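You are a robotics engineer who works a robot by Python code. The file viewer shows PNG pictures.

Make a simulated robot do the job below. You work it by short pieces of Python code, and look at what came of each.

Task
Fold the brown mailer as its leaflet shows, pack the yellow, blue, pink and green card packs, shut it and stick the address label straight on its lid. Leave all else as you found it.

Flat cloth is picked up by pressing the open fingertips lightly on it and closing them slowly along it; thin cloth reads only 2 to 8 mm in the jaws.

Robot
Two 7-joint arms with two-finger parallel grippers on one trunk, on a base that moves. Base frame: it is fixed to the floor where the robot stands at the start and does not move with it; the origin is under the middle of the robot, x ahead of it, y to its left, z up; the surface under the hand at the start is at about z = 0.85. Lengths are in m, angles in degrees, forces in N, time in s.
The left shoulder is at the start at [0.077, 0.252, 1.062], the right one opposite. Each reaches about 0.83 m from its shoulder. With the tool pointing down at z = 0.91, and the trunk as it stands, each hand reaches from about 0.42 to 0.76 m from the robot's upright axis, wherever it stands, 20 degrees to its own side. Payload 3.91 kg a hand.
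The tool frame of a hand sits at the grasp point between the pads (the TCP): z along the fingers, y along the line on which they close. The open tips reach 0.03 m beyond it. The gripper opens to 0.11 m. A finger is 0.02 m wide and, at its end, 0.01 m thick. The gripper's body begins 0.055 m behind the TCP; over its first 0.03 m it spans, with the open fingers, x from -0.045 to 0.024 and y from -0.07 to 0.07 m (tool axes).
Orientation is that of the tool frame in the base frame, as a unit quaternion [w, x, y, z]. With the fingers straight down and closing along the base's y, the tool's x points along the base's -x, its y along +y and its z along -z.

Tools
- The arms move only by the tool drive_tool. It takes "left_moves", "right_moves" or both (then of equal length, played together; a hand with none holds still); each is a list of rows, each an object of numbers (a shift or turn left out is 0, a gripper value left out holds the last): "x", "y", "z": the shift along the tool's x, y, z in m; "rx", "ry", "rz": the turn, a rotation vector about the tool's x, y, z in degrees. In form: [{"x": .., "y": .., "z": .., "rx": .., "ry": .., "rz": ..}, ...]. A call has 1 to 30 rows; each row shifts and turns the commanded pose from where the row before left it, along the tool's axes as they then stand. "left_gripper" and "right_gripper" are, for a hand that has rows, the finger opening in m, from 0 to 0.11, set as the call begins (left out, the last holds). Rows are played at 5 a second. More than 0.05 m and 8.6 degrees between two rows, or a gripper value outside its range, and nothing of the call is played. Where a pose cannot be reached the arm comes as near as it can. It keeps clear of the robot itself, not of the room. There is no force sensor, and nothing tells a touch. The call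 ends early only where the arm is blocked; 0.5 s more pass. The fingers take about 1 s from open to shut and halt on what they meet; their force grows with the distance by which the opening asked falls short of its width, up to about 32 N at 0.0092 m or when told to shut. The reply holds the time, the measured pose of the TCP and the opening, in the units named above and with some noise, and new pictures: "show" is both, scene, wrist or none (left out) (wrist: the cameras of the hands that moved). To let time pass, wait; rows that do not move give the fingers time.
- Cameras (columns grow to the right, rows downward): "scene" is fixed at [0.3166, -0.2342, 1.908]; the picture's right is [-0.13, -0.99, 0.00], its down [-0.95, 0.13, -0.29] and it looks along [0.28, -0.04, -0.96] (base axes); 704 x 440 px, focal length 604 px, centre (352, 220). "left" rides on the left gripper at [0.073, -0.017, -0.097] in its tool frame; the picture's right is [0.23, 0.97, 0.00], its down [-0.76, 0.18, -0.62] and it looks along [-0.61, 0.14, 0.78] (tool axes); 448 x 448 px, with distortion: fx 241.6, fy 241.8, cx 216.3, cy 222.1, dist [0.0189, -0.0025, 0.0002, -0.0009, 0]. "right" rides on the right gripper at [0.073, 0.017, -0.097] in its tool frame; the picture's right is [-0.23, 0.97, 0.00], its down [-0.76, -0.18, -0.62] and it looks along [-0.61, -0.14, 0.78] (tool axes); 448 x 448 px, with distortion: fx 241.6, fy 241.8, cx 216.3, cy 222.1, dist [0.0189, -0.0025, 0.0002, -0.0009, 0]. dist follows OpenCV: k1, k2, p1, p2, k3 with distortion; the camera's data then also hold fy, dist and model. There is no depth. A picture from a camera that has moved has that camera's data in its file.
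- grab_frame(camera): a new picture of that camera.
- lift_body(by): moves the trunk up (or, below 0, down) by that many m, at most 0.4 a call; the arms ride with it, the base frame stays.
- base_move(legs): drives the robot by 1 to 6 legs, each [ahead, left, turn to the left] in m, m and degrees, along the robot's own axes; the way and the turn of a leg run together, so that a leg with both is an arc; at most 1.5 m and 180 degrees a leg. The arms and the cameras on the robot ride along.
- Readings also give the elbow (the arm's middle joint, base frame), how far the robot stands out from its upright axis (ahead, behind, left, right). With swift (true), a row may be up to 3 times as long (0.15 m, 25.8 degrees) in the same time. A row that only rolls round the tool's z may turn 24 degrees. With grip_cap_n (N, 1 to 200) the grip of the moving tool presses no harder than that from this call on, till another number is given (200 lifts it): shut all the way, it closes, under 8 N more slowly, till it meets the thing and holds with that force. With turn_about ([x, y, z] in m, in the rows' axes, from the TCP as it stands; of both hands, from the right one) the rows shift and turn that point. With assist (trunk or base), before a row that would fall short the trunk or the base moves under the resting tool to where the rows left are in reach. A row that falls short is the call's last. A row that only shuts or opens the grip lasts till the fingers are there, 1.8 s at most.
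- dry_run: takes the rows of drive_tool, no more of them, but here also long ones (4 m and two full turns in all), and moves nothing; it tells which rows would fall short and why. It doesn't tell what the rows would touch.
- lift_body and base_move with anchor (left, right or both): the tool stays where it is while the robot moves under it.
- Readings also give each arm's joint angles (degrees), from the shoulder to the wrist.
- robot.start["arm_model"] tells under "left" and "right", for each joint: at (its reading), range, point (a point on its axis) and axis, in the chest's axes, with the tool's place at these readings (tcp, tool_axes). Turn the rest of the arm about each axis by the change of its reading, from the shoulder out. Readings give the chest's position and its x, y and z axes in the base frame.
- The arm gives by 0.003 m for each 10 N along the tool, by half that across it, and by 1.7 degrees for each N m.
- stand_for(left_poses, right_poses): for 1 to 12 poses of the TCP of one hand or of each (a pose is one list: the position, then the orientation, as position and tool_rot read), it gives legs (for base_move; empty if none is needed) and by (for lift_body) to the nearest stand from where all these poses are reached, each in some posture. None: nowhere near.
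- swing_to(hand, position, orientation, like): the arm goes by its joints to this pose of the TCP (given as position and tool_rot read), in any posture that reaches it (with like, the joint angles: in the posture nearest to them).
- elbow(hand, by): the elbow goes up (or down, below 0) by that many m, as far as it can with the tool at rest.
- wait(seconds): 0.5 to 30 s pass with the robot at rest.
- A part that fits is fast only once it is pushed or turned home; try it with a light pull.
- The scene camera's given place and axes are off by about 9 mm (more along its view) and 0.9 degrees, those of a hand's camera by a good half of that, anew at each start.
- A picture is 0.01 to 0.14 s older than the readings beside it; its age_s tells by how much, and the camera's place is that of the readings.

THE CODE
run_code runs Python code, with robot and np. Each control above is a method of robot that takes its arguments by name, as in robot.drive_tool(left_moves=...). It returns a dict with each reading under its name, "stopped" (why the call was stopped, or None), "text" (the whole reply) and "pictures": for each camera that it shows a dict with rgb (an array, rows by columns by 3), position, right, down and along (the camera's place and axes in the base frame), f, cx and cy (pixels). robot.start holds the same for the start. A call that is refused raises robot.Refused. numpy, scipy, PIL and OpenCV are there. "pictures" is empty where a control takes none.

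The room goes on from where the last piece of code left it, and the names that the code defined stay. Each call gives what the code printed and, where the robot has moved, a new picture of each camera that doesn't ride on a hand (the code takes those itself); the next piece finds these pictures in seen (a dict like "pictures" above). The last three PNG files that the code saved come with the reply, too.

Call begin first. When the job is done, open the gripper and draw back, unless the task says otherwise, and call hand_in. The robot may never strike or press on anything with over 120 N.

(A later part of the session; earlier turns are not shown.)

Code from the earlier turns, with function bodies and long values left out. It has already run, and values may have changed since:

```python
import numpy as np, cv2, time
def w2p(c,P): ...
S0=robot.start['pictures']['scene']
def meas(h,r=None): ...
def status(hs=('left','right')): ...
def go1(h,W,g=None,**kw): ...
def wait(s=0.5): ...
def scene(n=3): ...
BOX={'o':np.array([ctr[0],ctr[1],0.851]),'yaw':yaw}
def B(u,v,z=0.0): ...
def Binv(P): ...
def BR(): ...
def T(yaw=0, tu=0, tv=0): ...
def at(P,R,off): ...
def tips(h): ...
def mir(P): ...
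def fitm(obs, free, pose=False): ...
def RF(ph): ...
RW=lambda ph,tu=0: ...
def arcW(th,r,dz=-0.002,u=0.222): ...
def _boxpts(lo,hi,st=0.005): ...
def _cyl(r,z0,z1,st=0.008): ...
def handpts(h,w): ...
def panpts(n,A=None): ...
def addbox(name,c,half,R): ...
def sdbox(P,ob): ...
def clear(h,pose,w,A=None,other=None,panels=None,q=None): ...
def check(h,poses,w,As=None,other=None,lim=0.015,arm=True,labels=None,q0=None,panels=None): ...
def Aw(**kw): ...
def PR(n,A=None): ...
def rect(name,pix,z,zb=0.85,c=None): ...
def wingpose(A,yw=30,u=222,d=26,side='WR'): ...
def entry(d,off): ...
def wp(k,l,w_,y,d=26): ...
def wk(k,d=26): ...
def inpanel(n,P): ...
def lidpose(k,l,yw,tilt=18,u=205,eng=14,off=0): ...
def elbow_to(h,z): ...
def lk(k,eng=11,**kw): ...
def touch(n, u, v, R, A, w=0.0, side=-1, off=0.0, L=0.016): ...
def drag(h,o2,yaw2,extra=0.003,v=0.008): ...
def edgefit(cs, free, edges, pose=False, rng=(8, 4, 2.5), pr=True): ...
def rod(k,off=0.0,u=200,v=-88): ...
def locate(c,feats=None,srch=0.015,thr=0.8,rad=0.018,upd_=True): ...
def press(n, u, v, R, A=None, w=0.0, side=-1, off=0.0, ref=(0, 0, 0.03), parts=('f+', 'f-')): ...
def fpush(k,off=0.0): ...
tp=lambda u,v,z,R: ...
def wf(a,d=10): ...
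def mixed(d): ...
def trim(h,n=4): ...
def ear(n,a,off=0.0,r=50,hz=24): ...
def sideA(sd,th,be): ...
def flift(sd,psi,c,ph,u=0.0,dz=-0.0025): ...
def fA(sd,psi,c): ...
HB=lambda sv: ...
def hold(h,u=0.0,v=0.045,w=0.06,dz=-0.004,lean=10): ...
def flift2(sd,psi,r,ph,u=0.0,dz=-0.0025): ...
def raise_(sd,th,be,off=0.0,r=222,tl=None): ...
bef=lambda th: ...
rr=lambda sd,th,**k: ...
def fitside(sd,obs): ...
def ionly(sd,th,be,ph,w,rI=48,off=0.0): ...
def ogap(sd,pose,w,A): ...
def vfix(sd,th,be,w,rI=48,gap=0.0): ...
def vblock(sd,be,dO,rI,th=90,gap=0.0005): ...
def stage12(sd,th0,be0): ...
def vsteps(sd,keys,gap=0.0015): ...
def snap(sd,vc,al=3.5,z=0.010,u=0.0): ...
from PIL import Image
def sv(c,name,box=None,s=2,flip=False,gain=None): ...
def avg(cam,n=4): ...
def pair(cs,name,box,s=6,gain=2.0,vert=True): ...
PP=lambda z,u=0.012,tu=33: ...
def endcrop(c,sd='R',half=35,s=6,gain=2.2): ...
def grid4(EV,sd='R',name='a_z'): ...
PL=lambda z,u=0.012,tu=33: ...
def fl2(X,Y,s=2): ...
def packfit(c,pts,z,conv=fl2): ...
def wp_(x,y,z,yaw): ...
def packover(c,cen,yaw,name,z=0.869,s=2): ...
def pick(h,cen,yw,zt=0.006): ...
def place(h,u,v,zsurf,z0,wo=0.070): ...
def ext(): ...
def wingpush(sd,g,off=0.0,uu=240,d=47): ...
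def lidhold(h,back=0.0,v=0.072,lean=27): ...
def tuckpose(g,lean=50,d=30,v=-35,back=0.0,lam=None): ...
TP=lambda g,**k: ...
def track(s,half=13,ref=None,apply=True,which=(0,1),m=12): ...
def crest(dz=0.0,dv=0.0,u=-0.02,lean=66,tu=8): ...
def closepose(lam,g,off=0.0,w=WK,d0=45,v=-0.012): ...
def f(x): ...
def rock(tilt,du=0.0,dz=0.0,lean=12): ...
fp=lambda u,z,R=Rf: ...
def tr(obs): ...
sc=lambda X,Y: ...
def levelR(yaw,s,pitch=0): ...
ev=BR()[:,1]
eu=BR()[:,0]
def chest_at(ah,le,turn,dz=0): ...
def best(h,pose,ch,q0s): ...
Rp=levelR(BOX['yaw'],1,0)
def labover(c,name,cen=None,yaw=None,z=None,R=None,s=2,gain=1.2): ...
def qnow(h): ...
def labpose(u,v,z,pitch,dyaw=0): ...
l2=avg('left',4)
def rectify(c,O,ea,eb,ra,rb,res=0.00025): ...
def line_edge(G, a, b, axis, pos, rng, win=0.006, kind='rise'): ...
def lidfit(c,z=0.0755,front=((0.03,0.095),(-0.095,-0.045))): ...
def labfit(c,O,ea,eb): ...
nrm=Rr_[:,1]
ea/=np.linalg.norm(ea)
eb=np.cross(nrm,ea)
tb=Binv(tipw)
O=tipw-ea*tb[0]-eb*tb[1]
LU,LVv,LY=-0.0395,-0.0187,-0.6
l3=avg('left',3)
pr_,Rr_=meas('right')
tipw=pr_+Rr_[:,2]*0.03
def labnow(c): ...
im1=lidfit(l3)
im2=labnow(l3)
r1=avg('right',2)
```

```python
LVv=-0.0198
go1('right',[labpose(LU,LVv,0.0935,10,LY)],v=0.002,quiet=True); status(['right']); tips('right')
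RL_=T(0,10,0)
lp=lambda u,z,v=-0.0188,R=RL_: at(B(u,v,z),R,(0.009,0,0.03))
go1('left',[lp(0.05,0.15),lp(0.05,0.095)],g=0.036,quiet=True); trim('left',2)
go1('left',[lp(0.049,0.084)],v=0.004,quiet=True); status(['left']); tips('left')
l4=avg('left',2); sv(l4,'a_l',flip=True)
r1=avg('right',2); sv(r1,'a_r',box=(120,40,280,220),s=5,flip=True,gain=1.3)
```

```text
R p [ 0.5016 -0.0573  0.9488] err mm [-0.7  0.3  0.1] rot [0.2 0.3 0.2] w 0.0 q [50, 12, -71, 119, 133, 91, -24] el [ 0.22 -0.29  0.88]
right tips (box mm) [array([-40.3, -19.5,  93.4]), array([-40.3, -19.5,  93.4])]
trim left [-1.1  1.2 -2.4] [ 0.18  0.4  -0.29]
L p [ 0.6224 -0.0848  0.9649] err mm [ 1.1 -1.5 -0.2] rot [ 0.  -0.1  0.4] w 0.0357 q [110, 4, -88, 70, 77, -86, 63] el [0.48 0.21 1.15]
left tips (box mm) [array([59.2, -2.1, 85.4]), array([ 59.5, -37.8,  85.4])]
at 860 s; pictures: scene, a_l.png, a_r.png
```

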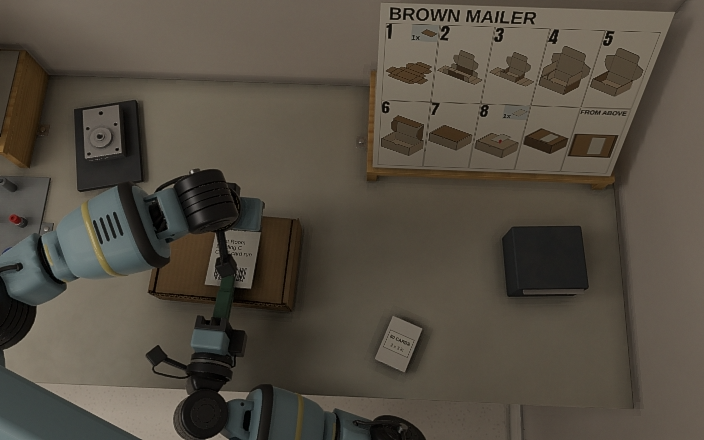

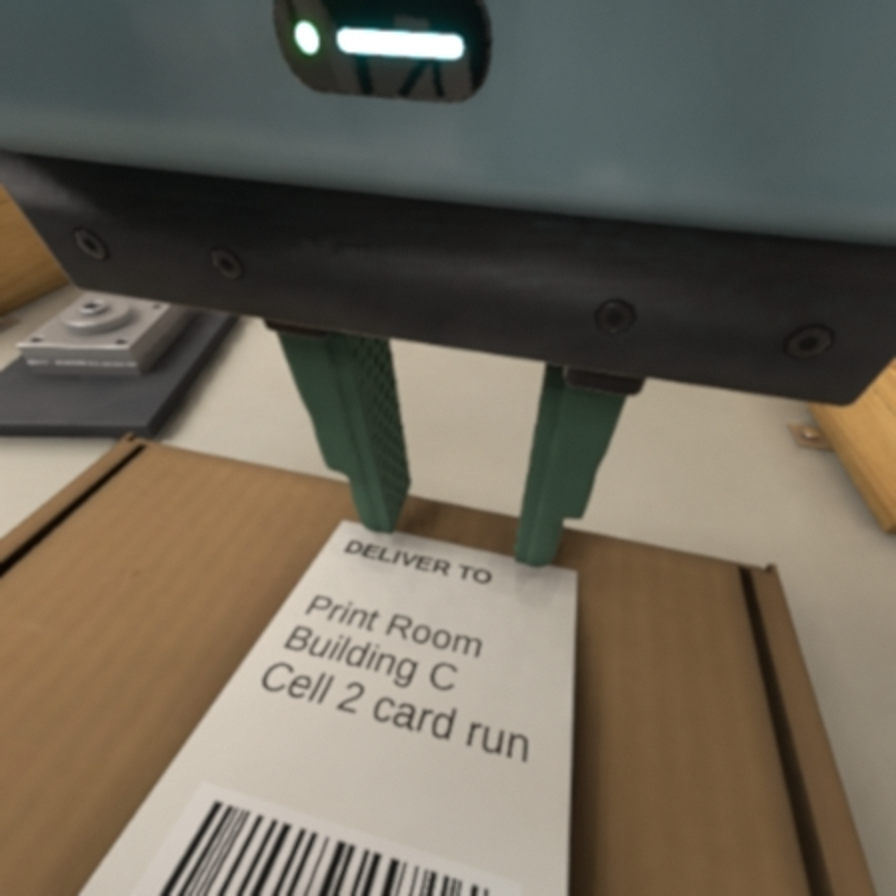

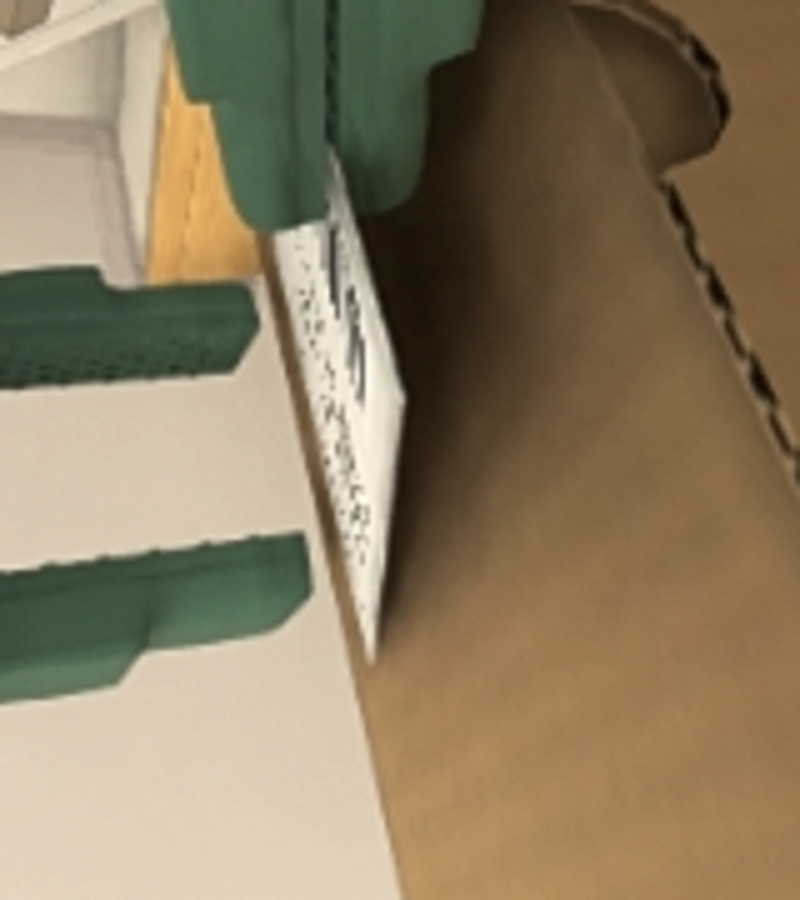

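```python
for z in (0.080,0.078,0.076,0.074):
    go1('left',[lp(0.047,z)],v=0.002,quiet=True); p,R=meas('left'); print(z,np.round(Binv(p+R@np.array([0.009,0,0.03]))*1000,1), np.round(Binv(meas('right')[0]+meas('right')[1][:,2]*0.03)*1000,1))
l4=avg('left',2); sv(l4,'a_l',flip=True)
r1=avg('right',2); sv(r1,'a_r',box=(120,40,280,220),s=5,flip=True,gain=1.3)
```

```text
0.08 [ 49.2 -20.1  80.4] [-40.3 -19.6  93.6]
0.078 [ 47.6 -20.   78.4] [-40.3 -19.6  93.6]
0.076 [ 48.  -19.9  78.2] [-40.3 -19.6  93.5]
0.074 [ 48.  -19.9  78.1] [-40.3 -19.6  93.5]
at 862 s; pictures: scene, a_l.png, a_r.png
```

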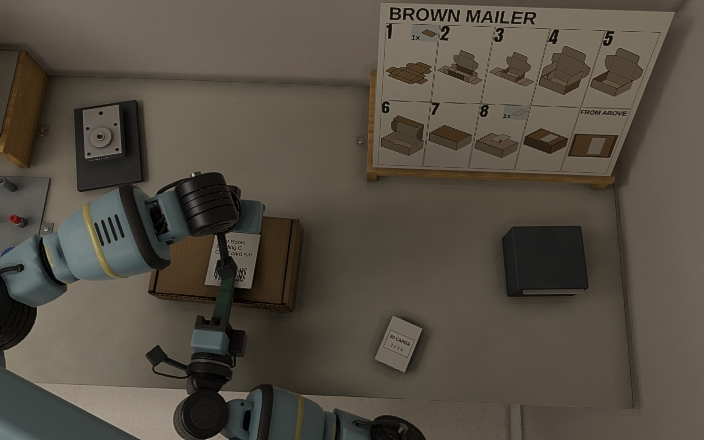

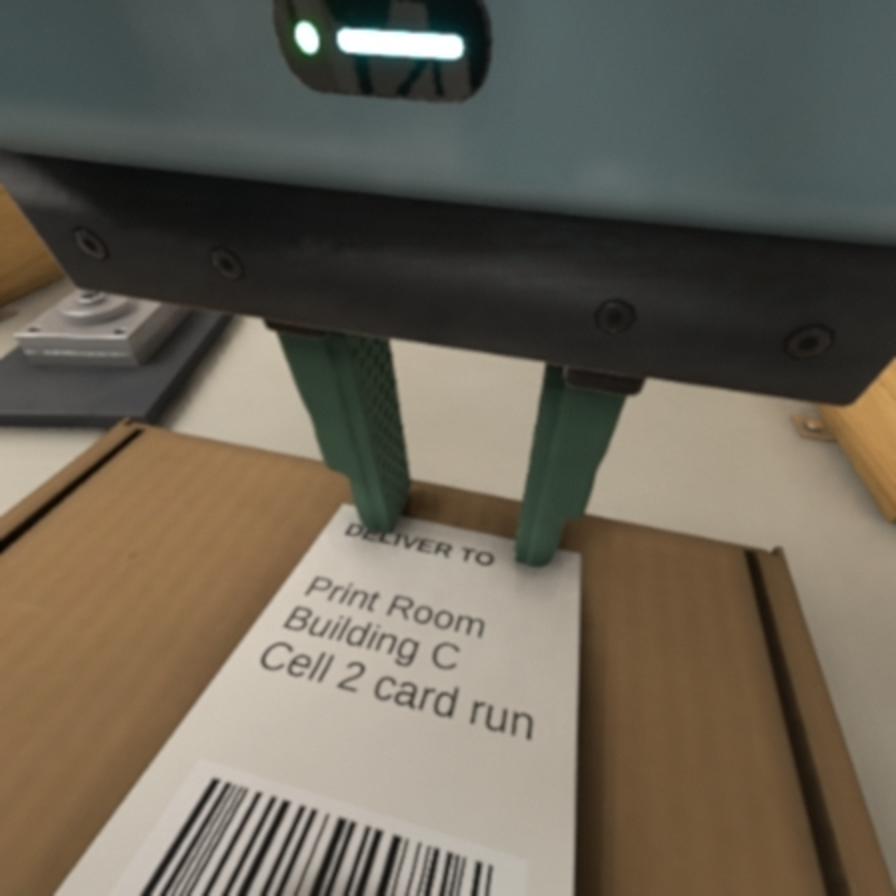

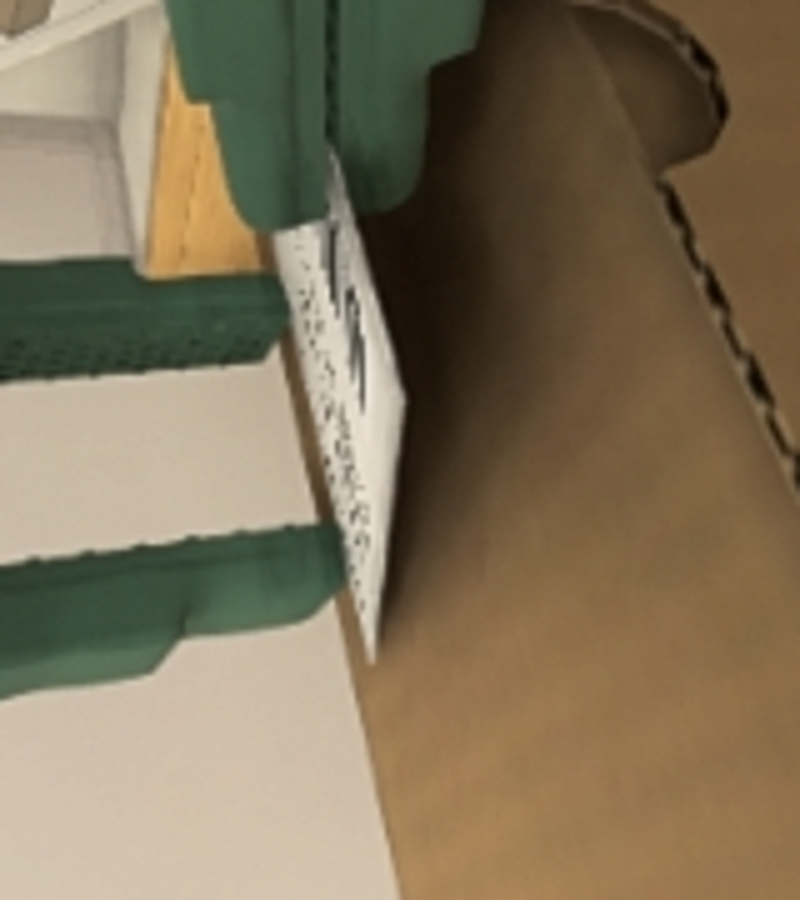

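```python
go1('left',[lp(0.047,0.0752)],v=0.002,quiet=True)
go1('right',[labpose(LU,LVv,0.0935,10,LY)],g=0.007,quiet=True); wait(0.5)
ra=avg('right',1)
go1('right',[labpose(LU-0.012,LVv,0.0945,8,LY),labpose(LU-0.022,LVv,0.0955,8,LY)],v=0.003,quiet=True)
rb=avg('right',1)
go1('right',[labpose(LU-0.04,LVv,0.103,8,LY)],v=0.008,quiet=True); status()
rc=avg('right',1)
pair([ra,rb,rc],'a_r',(130,50,270,220),s=4,gain=1.3,vert=False)
l4=avg('left',2); sv(l4,'a_l',flip=True)
s13=scene(); sv(s13,'a_s',box=(110,170,340,340),s=4.5,gain=1.5)
```

```text
L p [ 0.6199 -0.0851  0.9568] err mm [ 0.6 -2.2  0.5] rot [ 0.1 -0.2  0.3] w 0.0357 q [110, 4, -87, 71, 76, -86, 64] el [0.48 0.21 1.14]
R p [ 0.4637 -0.0506  0.9579] err mm [ 0.6 -1.6  0.7] rot [0.2 0.4 0.1] w 0.0079 q [48, 11, -75, 125, 127, 96, -27] el [ 0.21 -0.28  0.87]
at 867 s; pictures: scene, a_r.png, a_l.png, a_s.png
```

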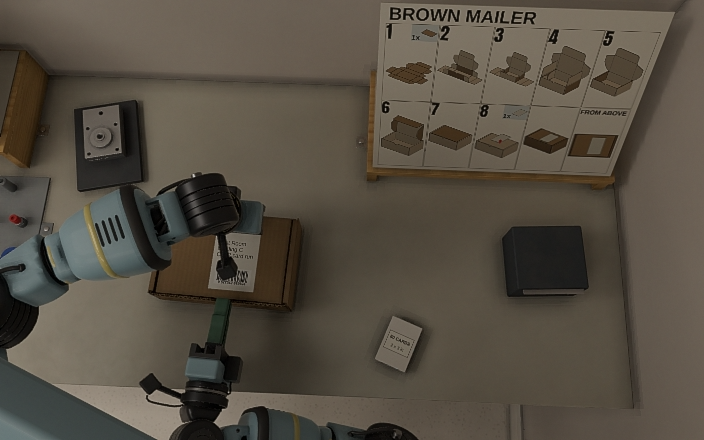

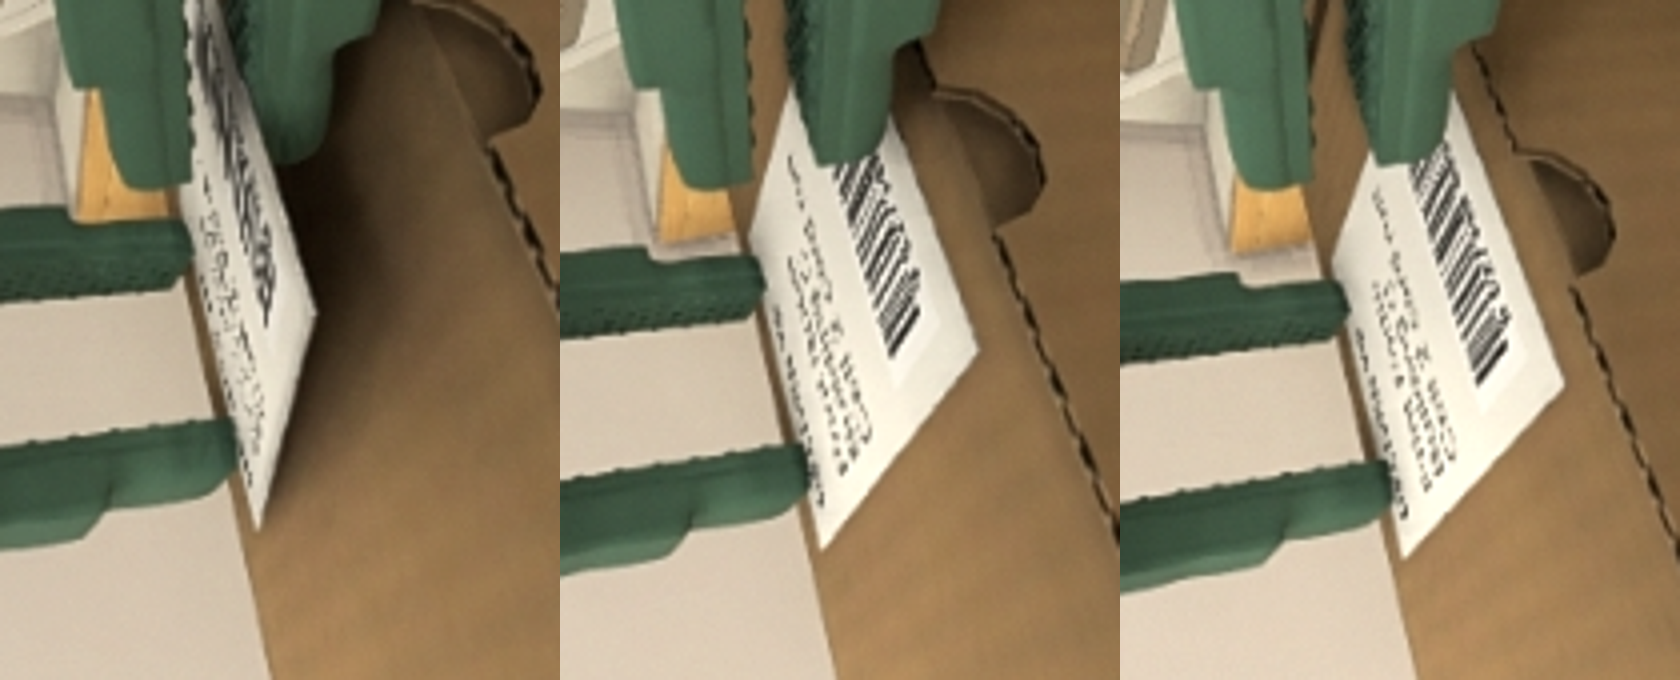

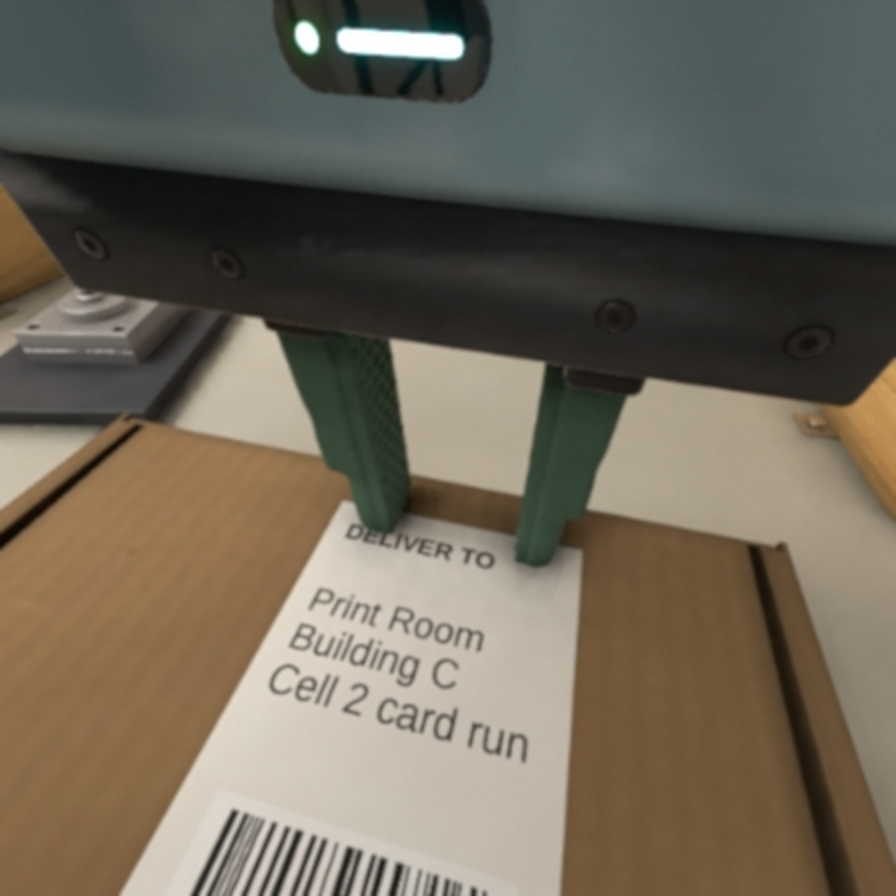

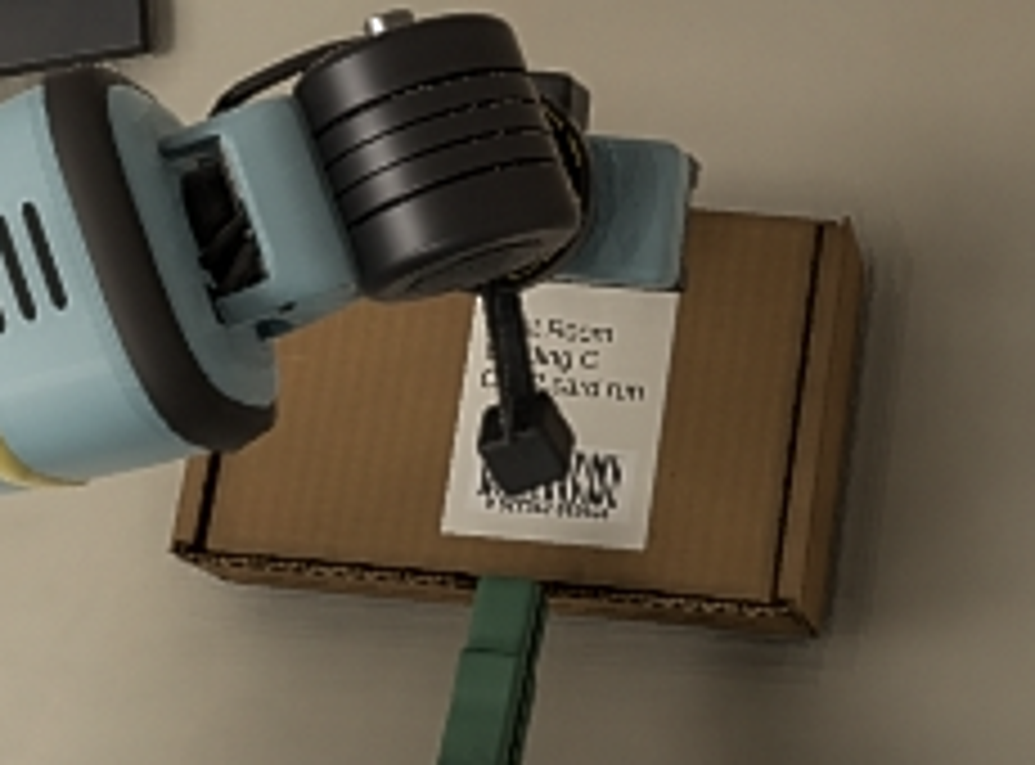

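```python
go1('right',[labpose(LU-0.04,LVv,0.135,5,LY),(np.array([0.50,-0.14,0.995]),Rp),(np.array([0.51,-0.27,1.0]),Rp)],v=0.02,quiet=True); status(['right']); ext()
RF_=T(0,0,0)
def pressat(u,v=-0.0185,lag=0.0045,R=RF_,z0=0.0775,dwell=1.0):
    go1('left',[tp(u,v,0.086,R)],v=0.012,quiet=True)
    z=z0
    while z>0.064:
        go1('left',[tp(u,v,z,R)],v=0.003,quiet=True); zm=Binv(meas('left')[0])[2]-0.03
        if zm-z>lag: break
        z-=0.002
    wait(dwell); print('u',u,'surface',round(zm*1000,1),'lag',round((zm-z)*1000,1))
    go1('left',[tp(u,v,0.086,R)],v=0.006,quiet=True)
go1('left',[lp(0.047,0.072)],v=0.002,quiet=True); wait(1)
go1('left',[lp(0.047,0.088)],v=0.005,quiet=True)
check('left',[tp(0.048,-0.0185,0.08,RF_)],0.05,q0=qnow('left'))
go1('left',[tp(0.028,-0.0185,0.088,RF_)],g=0.048,quiet=True)
pressat(0.025)
pressat(0.003)
l4=avg('left',2); sv(l4,'a_l',flip=True)
```

```text
R p [ 0.5114 -0.2697  0.9994] err mm [ 1.4  0.3 -0.6] rot [0.3 0.2 0.1] w 0.0079 q [51, 51, -57, 135, 143, 73, -10] el [ 0.15 -0.48  0.97]
[0.607, 0.28, 0.317, 0.568] [ 0.153 -0.483  0.968]
0 q [109   1 -85  61  84 -92  57] m22 f+/lid:6 f-/lid:6
u 0.025 surface 75.9 lag 6.4
u 0.003 surface 74.3 lag 4.8
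at 885 s; pictures: scene, a_l.png
```

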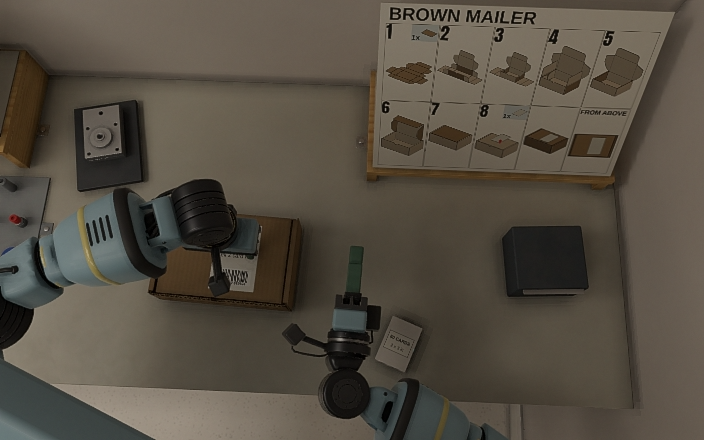

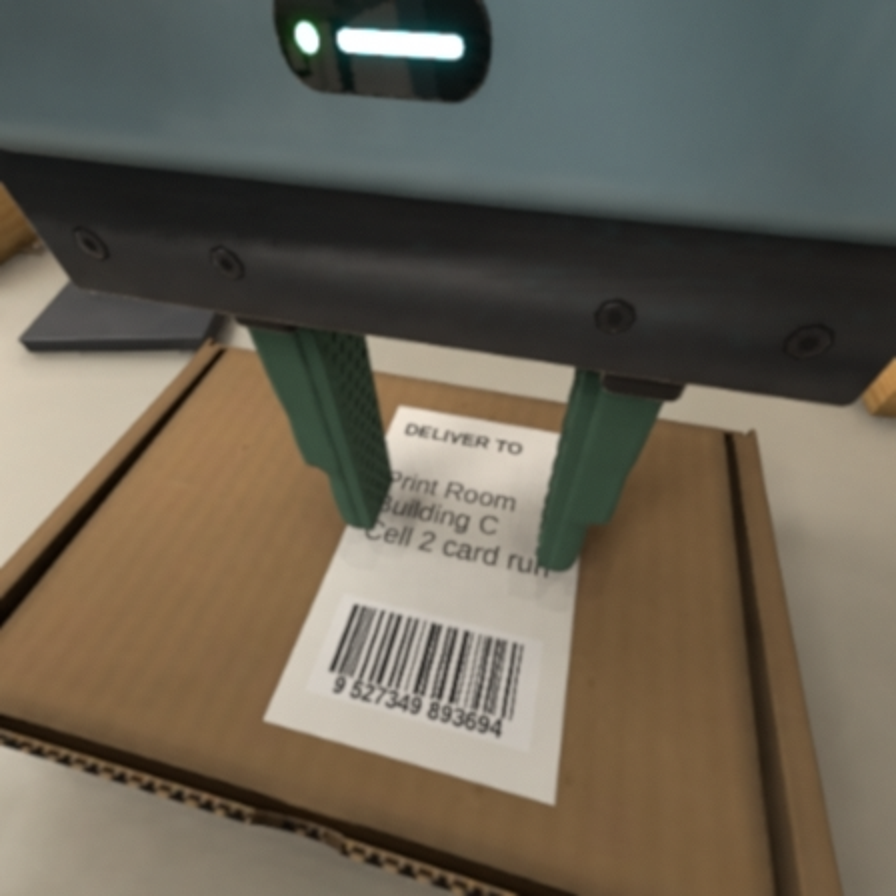

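```python
pressat(-0.019,lag=0.004,z0=0.0755)
pressat(-0.041,lag=0.004,z0=0.0745)
go1('left',[tp(-0.041,-0.0185,0.088,RF_)],g=0.012,quiet=True)
for u_,z_ in ((-0.041,0.0735),(-0.012,0.0745),(0.016,0.0755),(0.046,0.0765)): pressat(u_,lag=0.0035,z0=z_)
go1('left',[tp(0.046,-0.0185,0.088,RF_)],g=0.05,quiet=True)
pressat(0.047,lag=0.0035,z0=0.0765)
go1('left',[tp(0.02,-0.01,0.13,RF_),tp(-0.02,0.0,0.20,T(0,0,-4))],g=0.11,quiet=True)
l5=avg('left',4); sv(l5,'a_l',flip=True)
im1=lidfit(l5,z=0.0745,front=((0.03,0.095),(-0.095,-0.03))); im2=labfit(l5,B(0,0,0.0745),eu,ev); Image.fromarray(im1).save('a_z.png')
```

```text
u -0.019 surface 73.5 lag 4.0
u -0.041 surface 72.6 lag 4.1
u -0.041 surface 72.2 lag 4.7
u -0.012 surface 74.6 lag 4.1
u 0.016 surface 74.5 lag 5.0
u 0.046 surface 75.4 lag 4.9
u 0.047 surface 76.4 lag 3.9
gaps [106.04   0.39] [-109.09   -0.9 ] back [77.89 -0.07] [77.73  0.06] front [-70.21  -0.04] [-70.3    0.17]
label sides [18.06  0.25] [-58.93  -0.42] near [-56.25   0.  ] [-56.25  -0.  ]
at 924 s; pictures: scene, a_l.png, a_z.png
```

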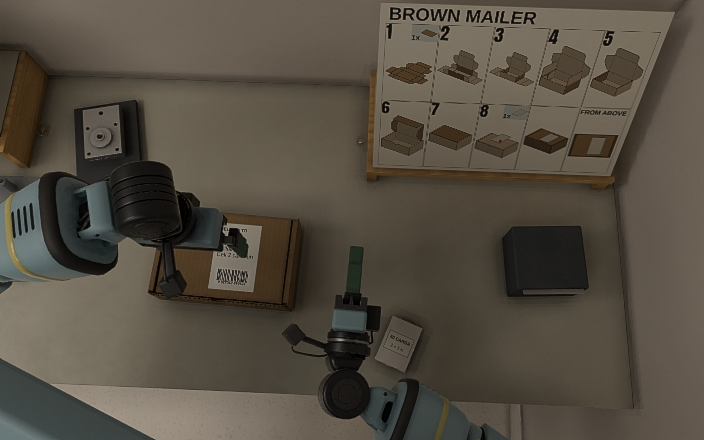

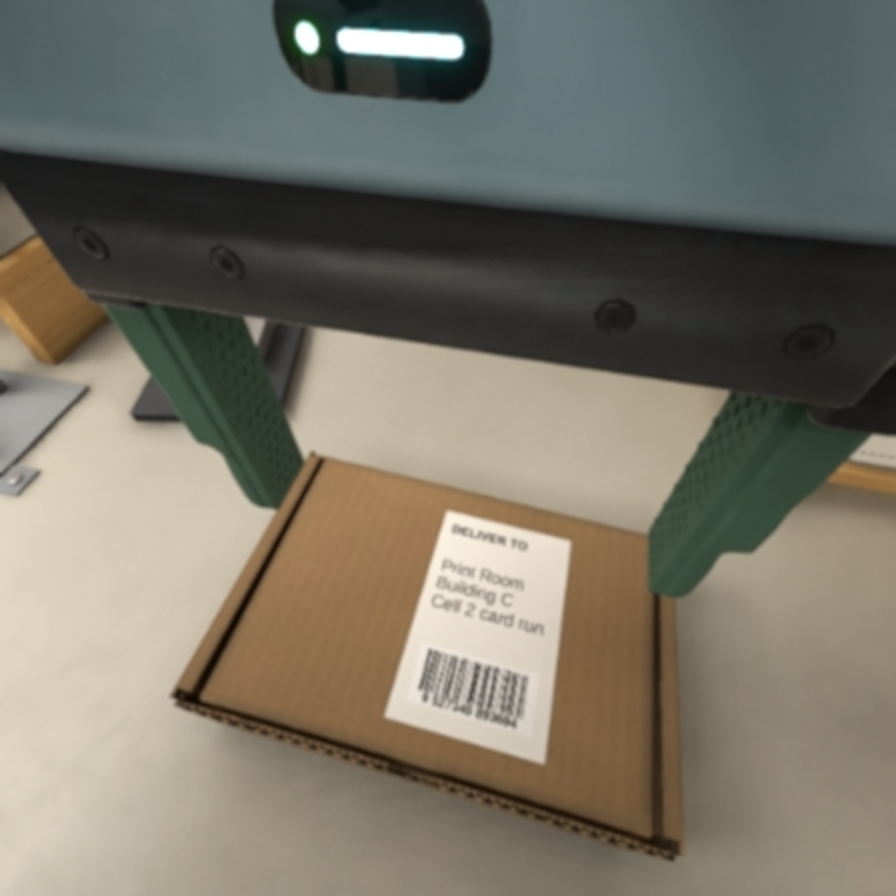

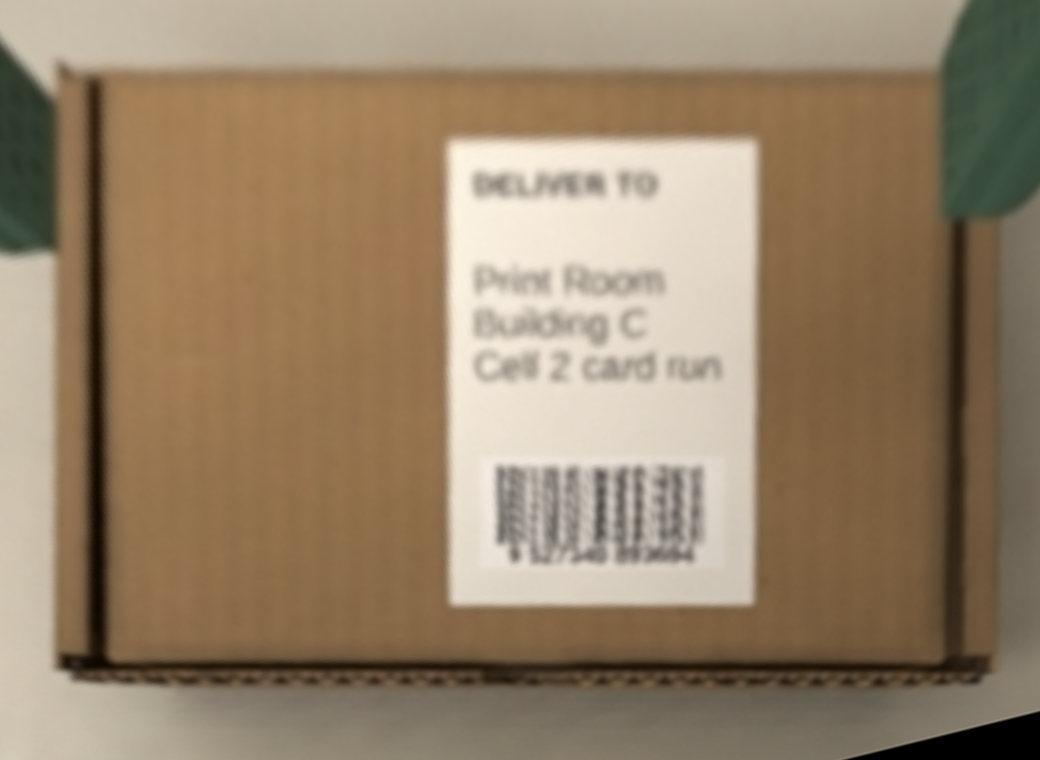

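```python
go1('left',[tp(0.01,-0.0185,0.10,RF_)],g=0.04,quiet=True)
go1('left',[tp(0.01,-0.0185,0.078,RF_),tp(0.01,-0.0185,0.0735,RF_)],v=0.004,quiet=True); tips('left')
go1('left',[tp(0.01,-0.0145,0.0735,RF_)],v=0.001,quiet=True); tips('left')
go1('left',[tp(0.01,-0.0145,0.088,RF_)],v=0.006,quiet=True)
go1('left',[tp(0.01,-0.01,0.13,RF_),tp(-0.02,0.0,0.20,T(0,0,-4))],g=0.11,quiet=True)
l6=avg('left',4)
im1=lidfit(l6,z=0.0745,front=((0.03,0.095),(-0.095,-0.03))); im2=labfit(l6,B(0,0,0.0745),eu,ev); Image.fromarray(im1).save('a_z.png')
```

```text
left tips (box mm) [array([10.7,  0.8, 74.7]), array([ 10.7, -39.3,  74.7])]
left tips (box mm) [array([10.5,  4.5, 74.3]), array([ 10.4, -35.7,  74.3])]
gaps [107.35   0.41] [-107.77   -0.8 ] back [77.76 -0.06] [77.73  0.14] front [-70.5   0. ] [-70.43   0.19]
label sides [19.4   0.24] [-57.52  -0.49] near [-56.5   0. ] [-56.4    0.11]
at 931 s; pictures: scene, a_z.png
```

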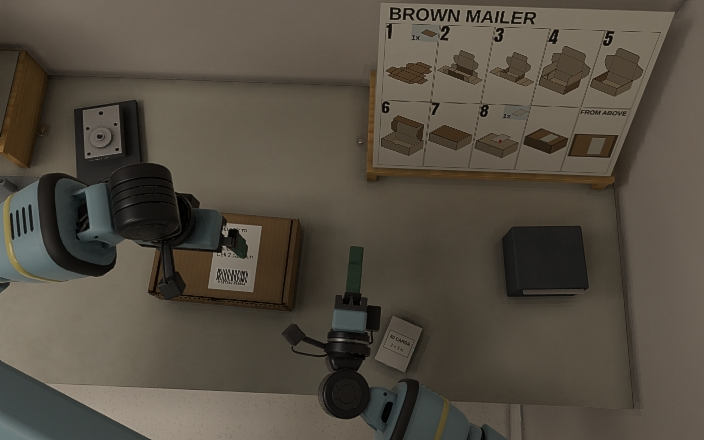

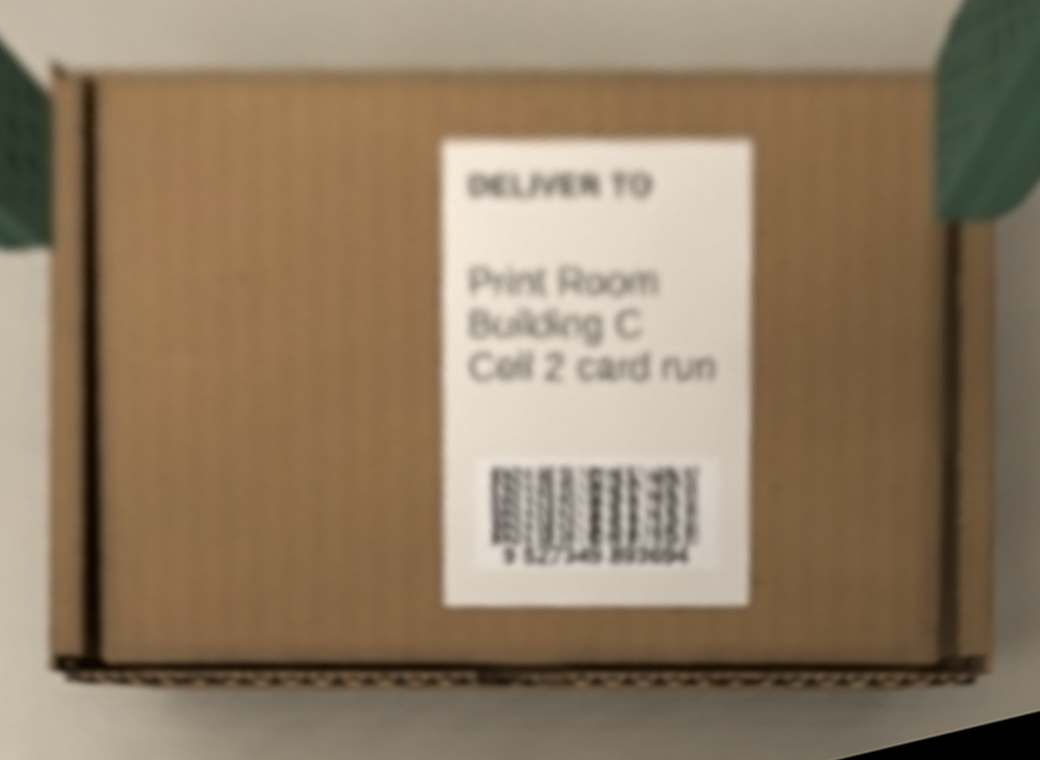

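```python
go1('left',[tp(-0.05,0.15,0.21,T(0,5,-5)),tp(-0.10,0.30,0.20,T(0,10,-10))],quiet=True)
go1('right',[(np.array([0.50,-0.33,1.02]),levelR(BOX['yaw']+20,1,10))],g=0.11,v=0.02,quiet=True); status(); ext()
ra=avg('right',3); wait(20); rb=avg('right',3); sF=scene()
print('lid change over 20 s (mean abs px diff):',np.abs(ra['rgb'].astype(float)-rb['rgb']).mean().round(2))
S0c=S0 if 'rgb' in S0 else S0['scene']
Image.fromarray(np.clip(np.concatenate([S0c['rgb'],sF['rgb']],0)*1.5,0,255).astype(np.uint8)).resize((1056,1320),Image.BICUBIC).save('a_s.png')
lF=avg('left',2); sv(lF,'a_l',flip=True)
sv(sF,'a_z',box=(110,170,340,340),s=4.5,gain=1.5)
```

```text
L p [0.5383 0.2656 1.0785] err mm [ 1.1 -1.5 -0.6] rot [-0.1 -0.1  0.2] w 0.1097 q [109, 69, -66, 120, 97, -93, 50] el [0.34 0.55 1.17]
R p [ 0.5001 -0.3289  1.0178] err mm [ 0.1  1.1 -2.2] rot [ 0.1 -0.  -0.1] w 0.1099 q [64, 80, -62, 136, 164, 39, 2] el [ 0.09 -0.56  1.11]
[0.534, 0.28, 0.627, 0.645] [ 0.09  -0.557  1.109]
lid change over 20 s (mean abs px diff): 3.06
at 955 s; pictures: scene, a_s.png, a_l.png, a_z.png
```

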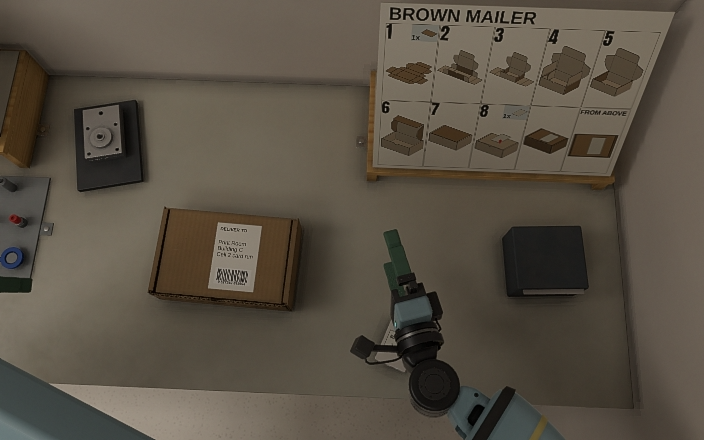

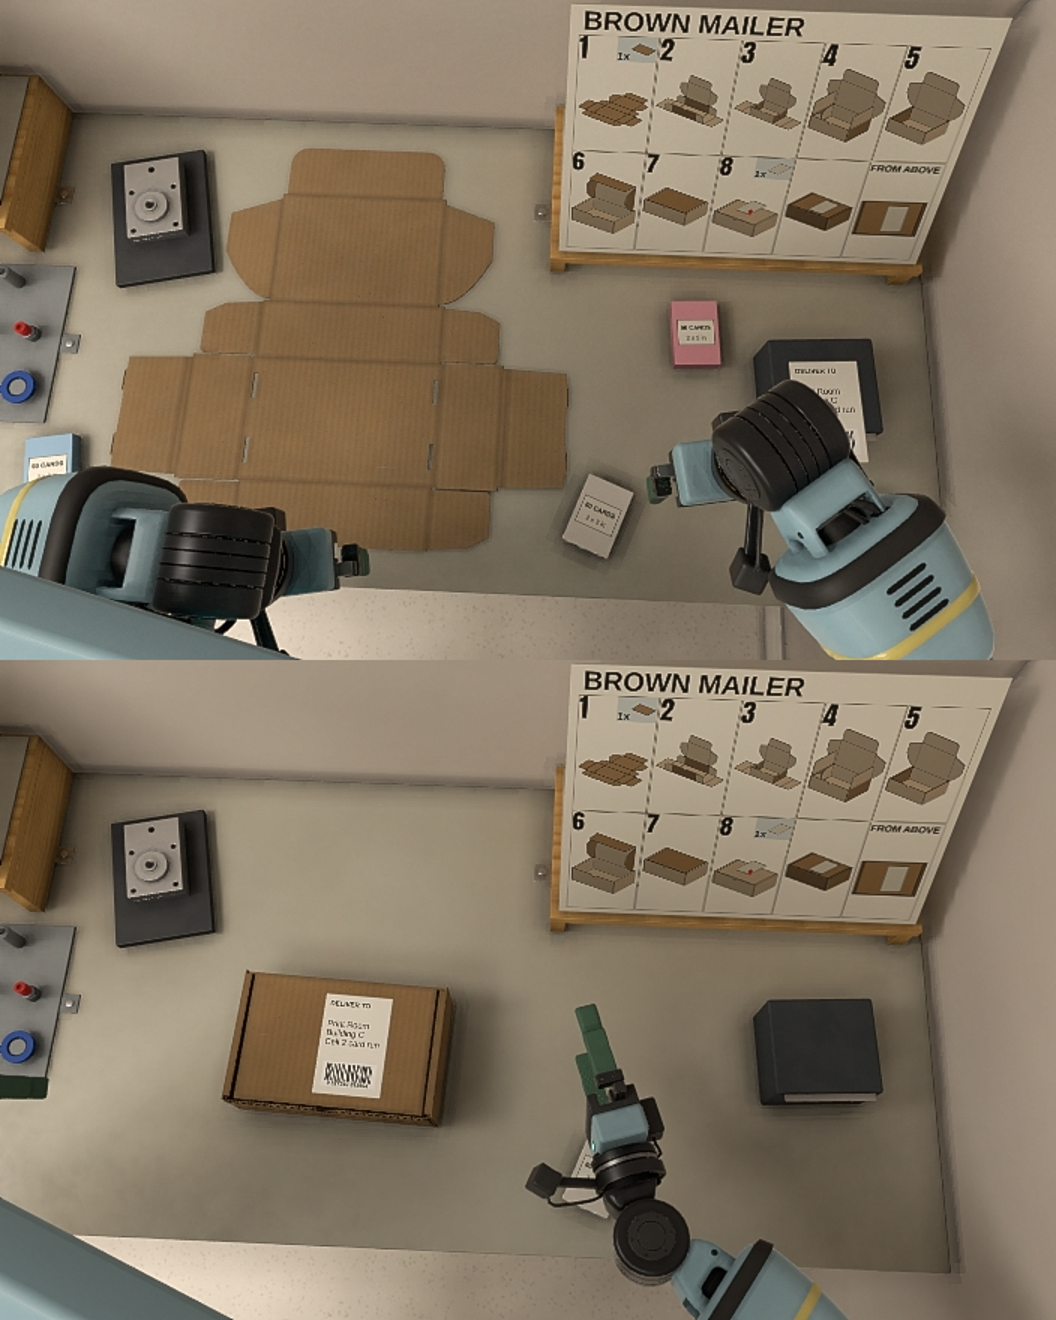

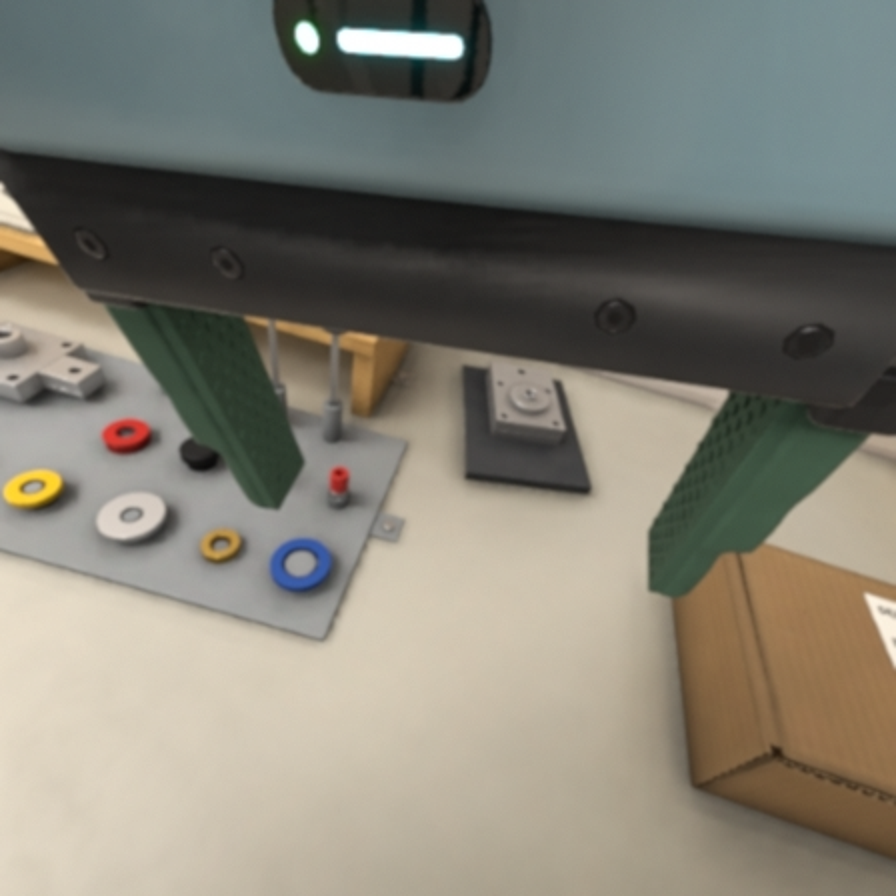

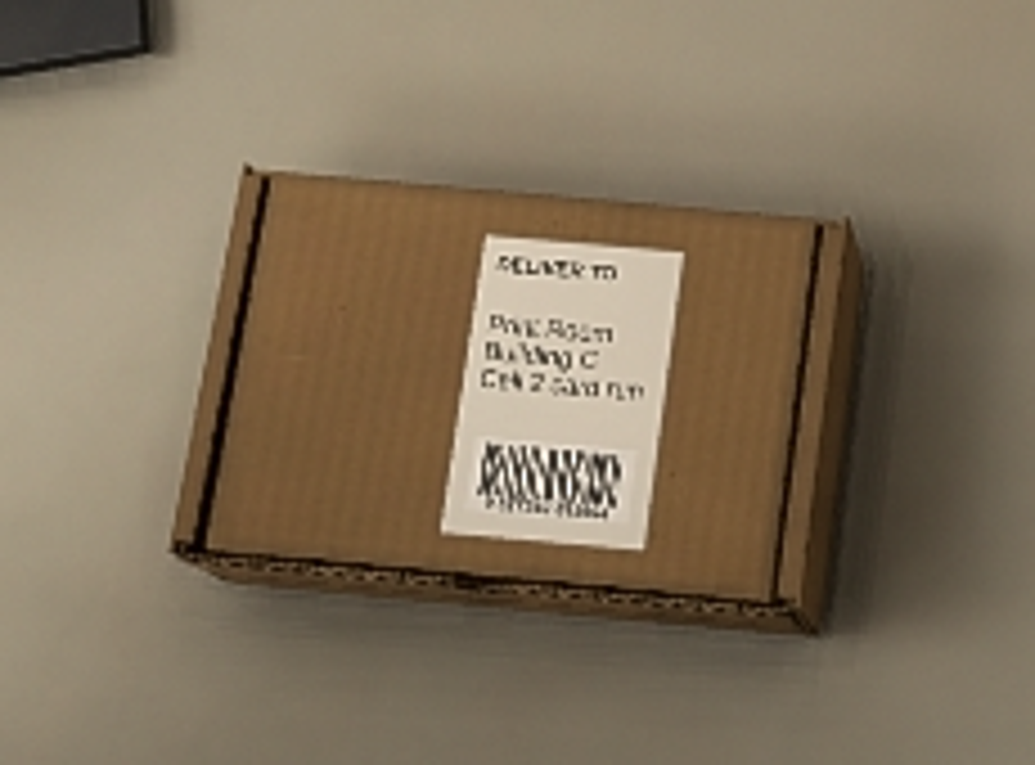

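Request:
hand_in()

```text
Handed in.
```

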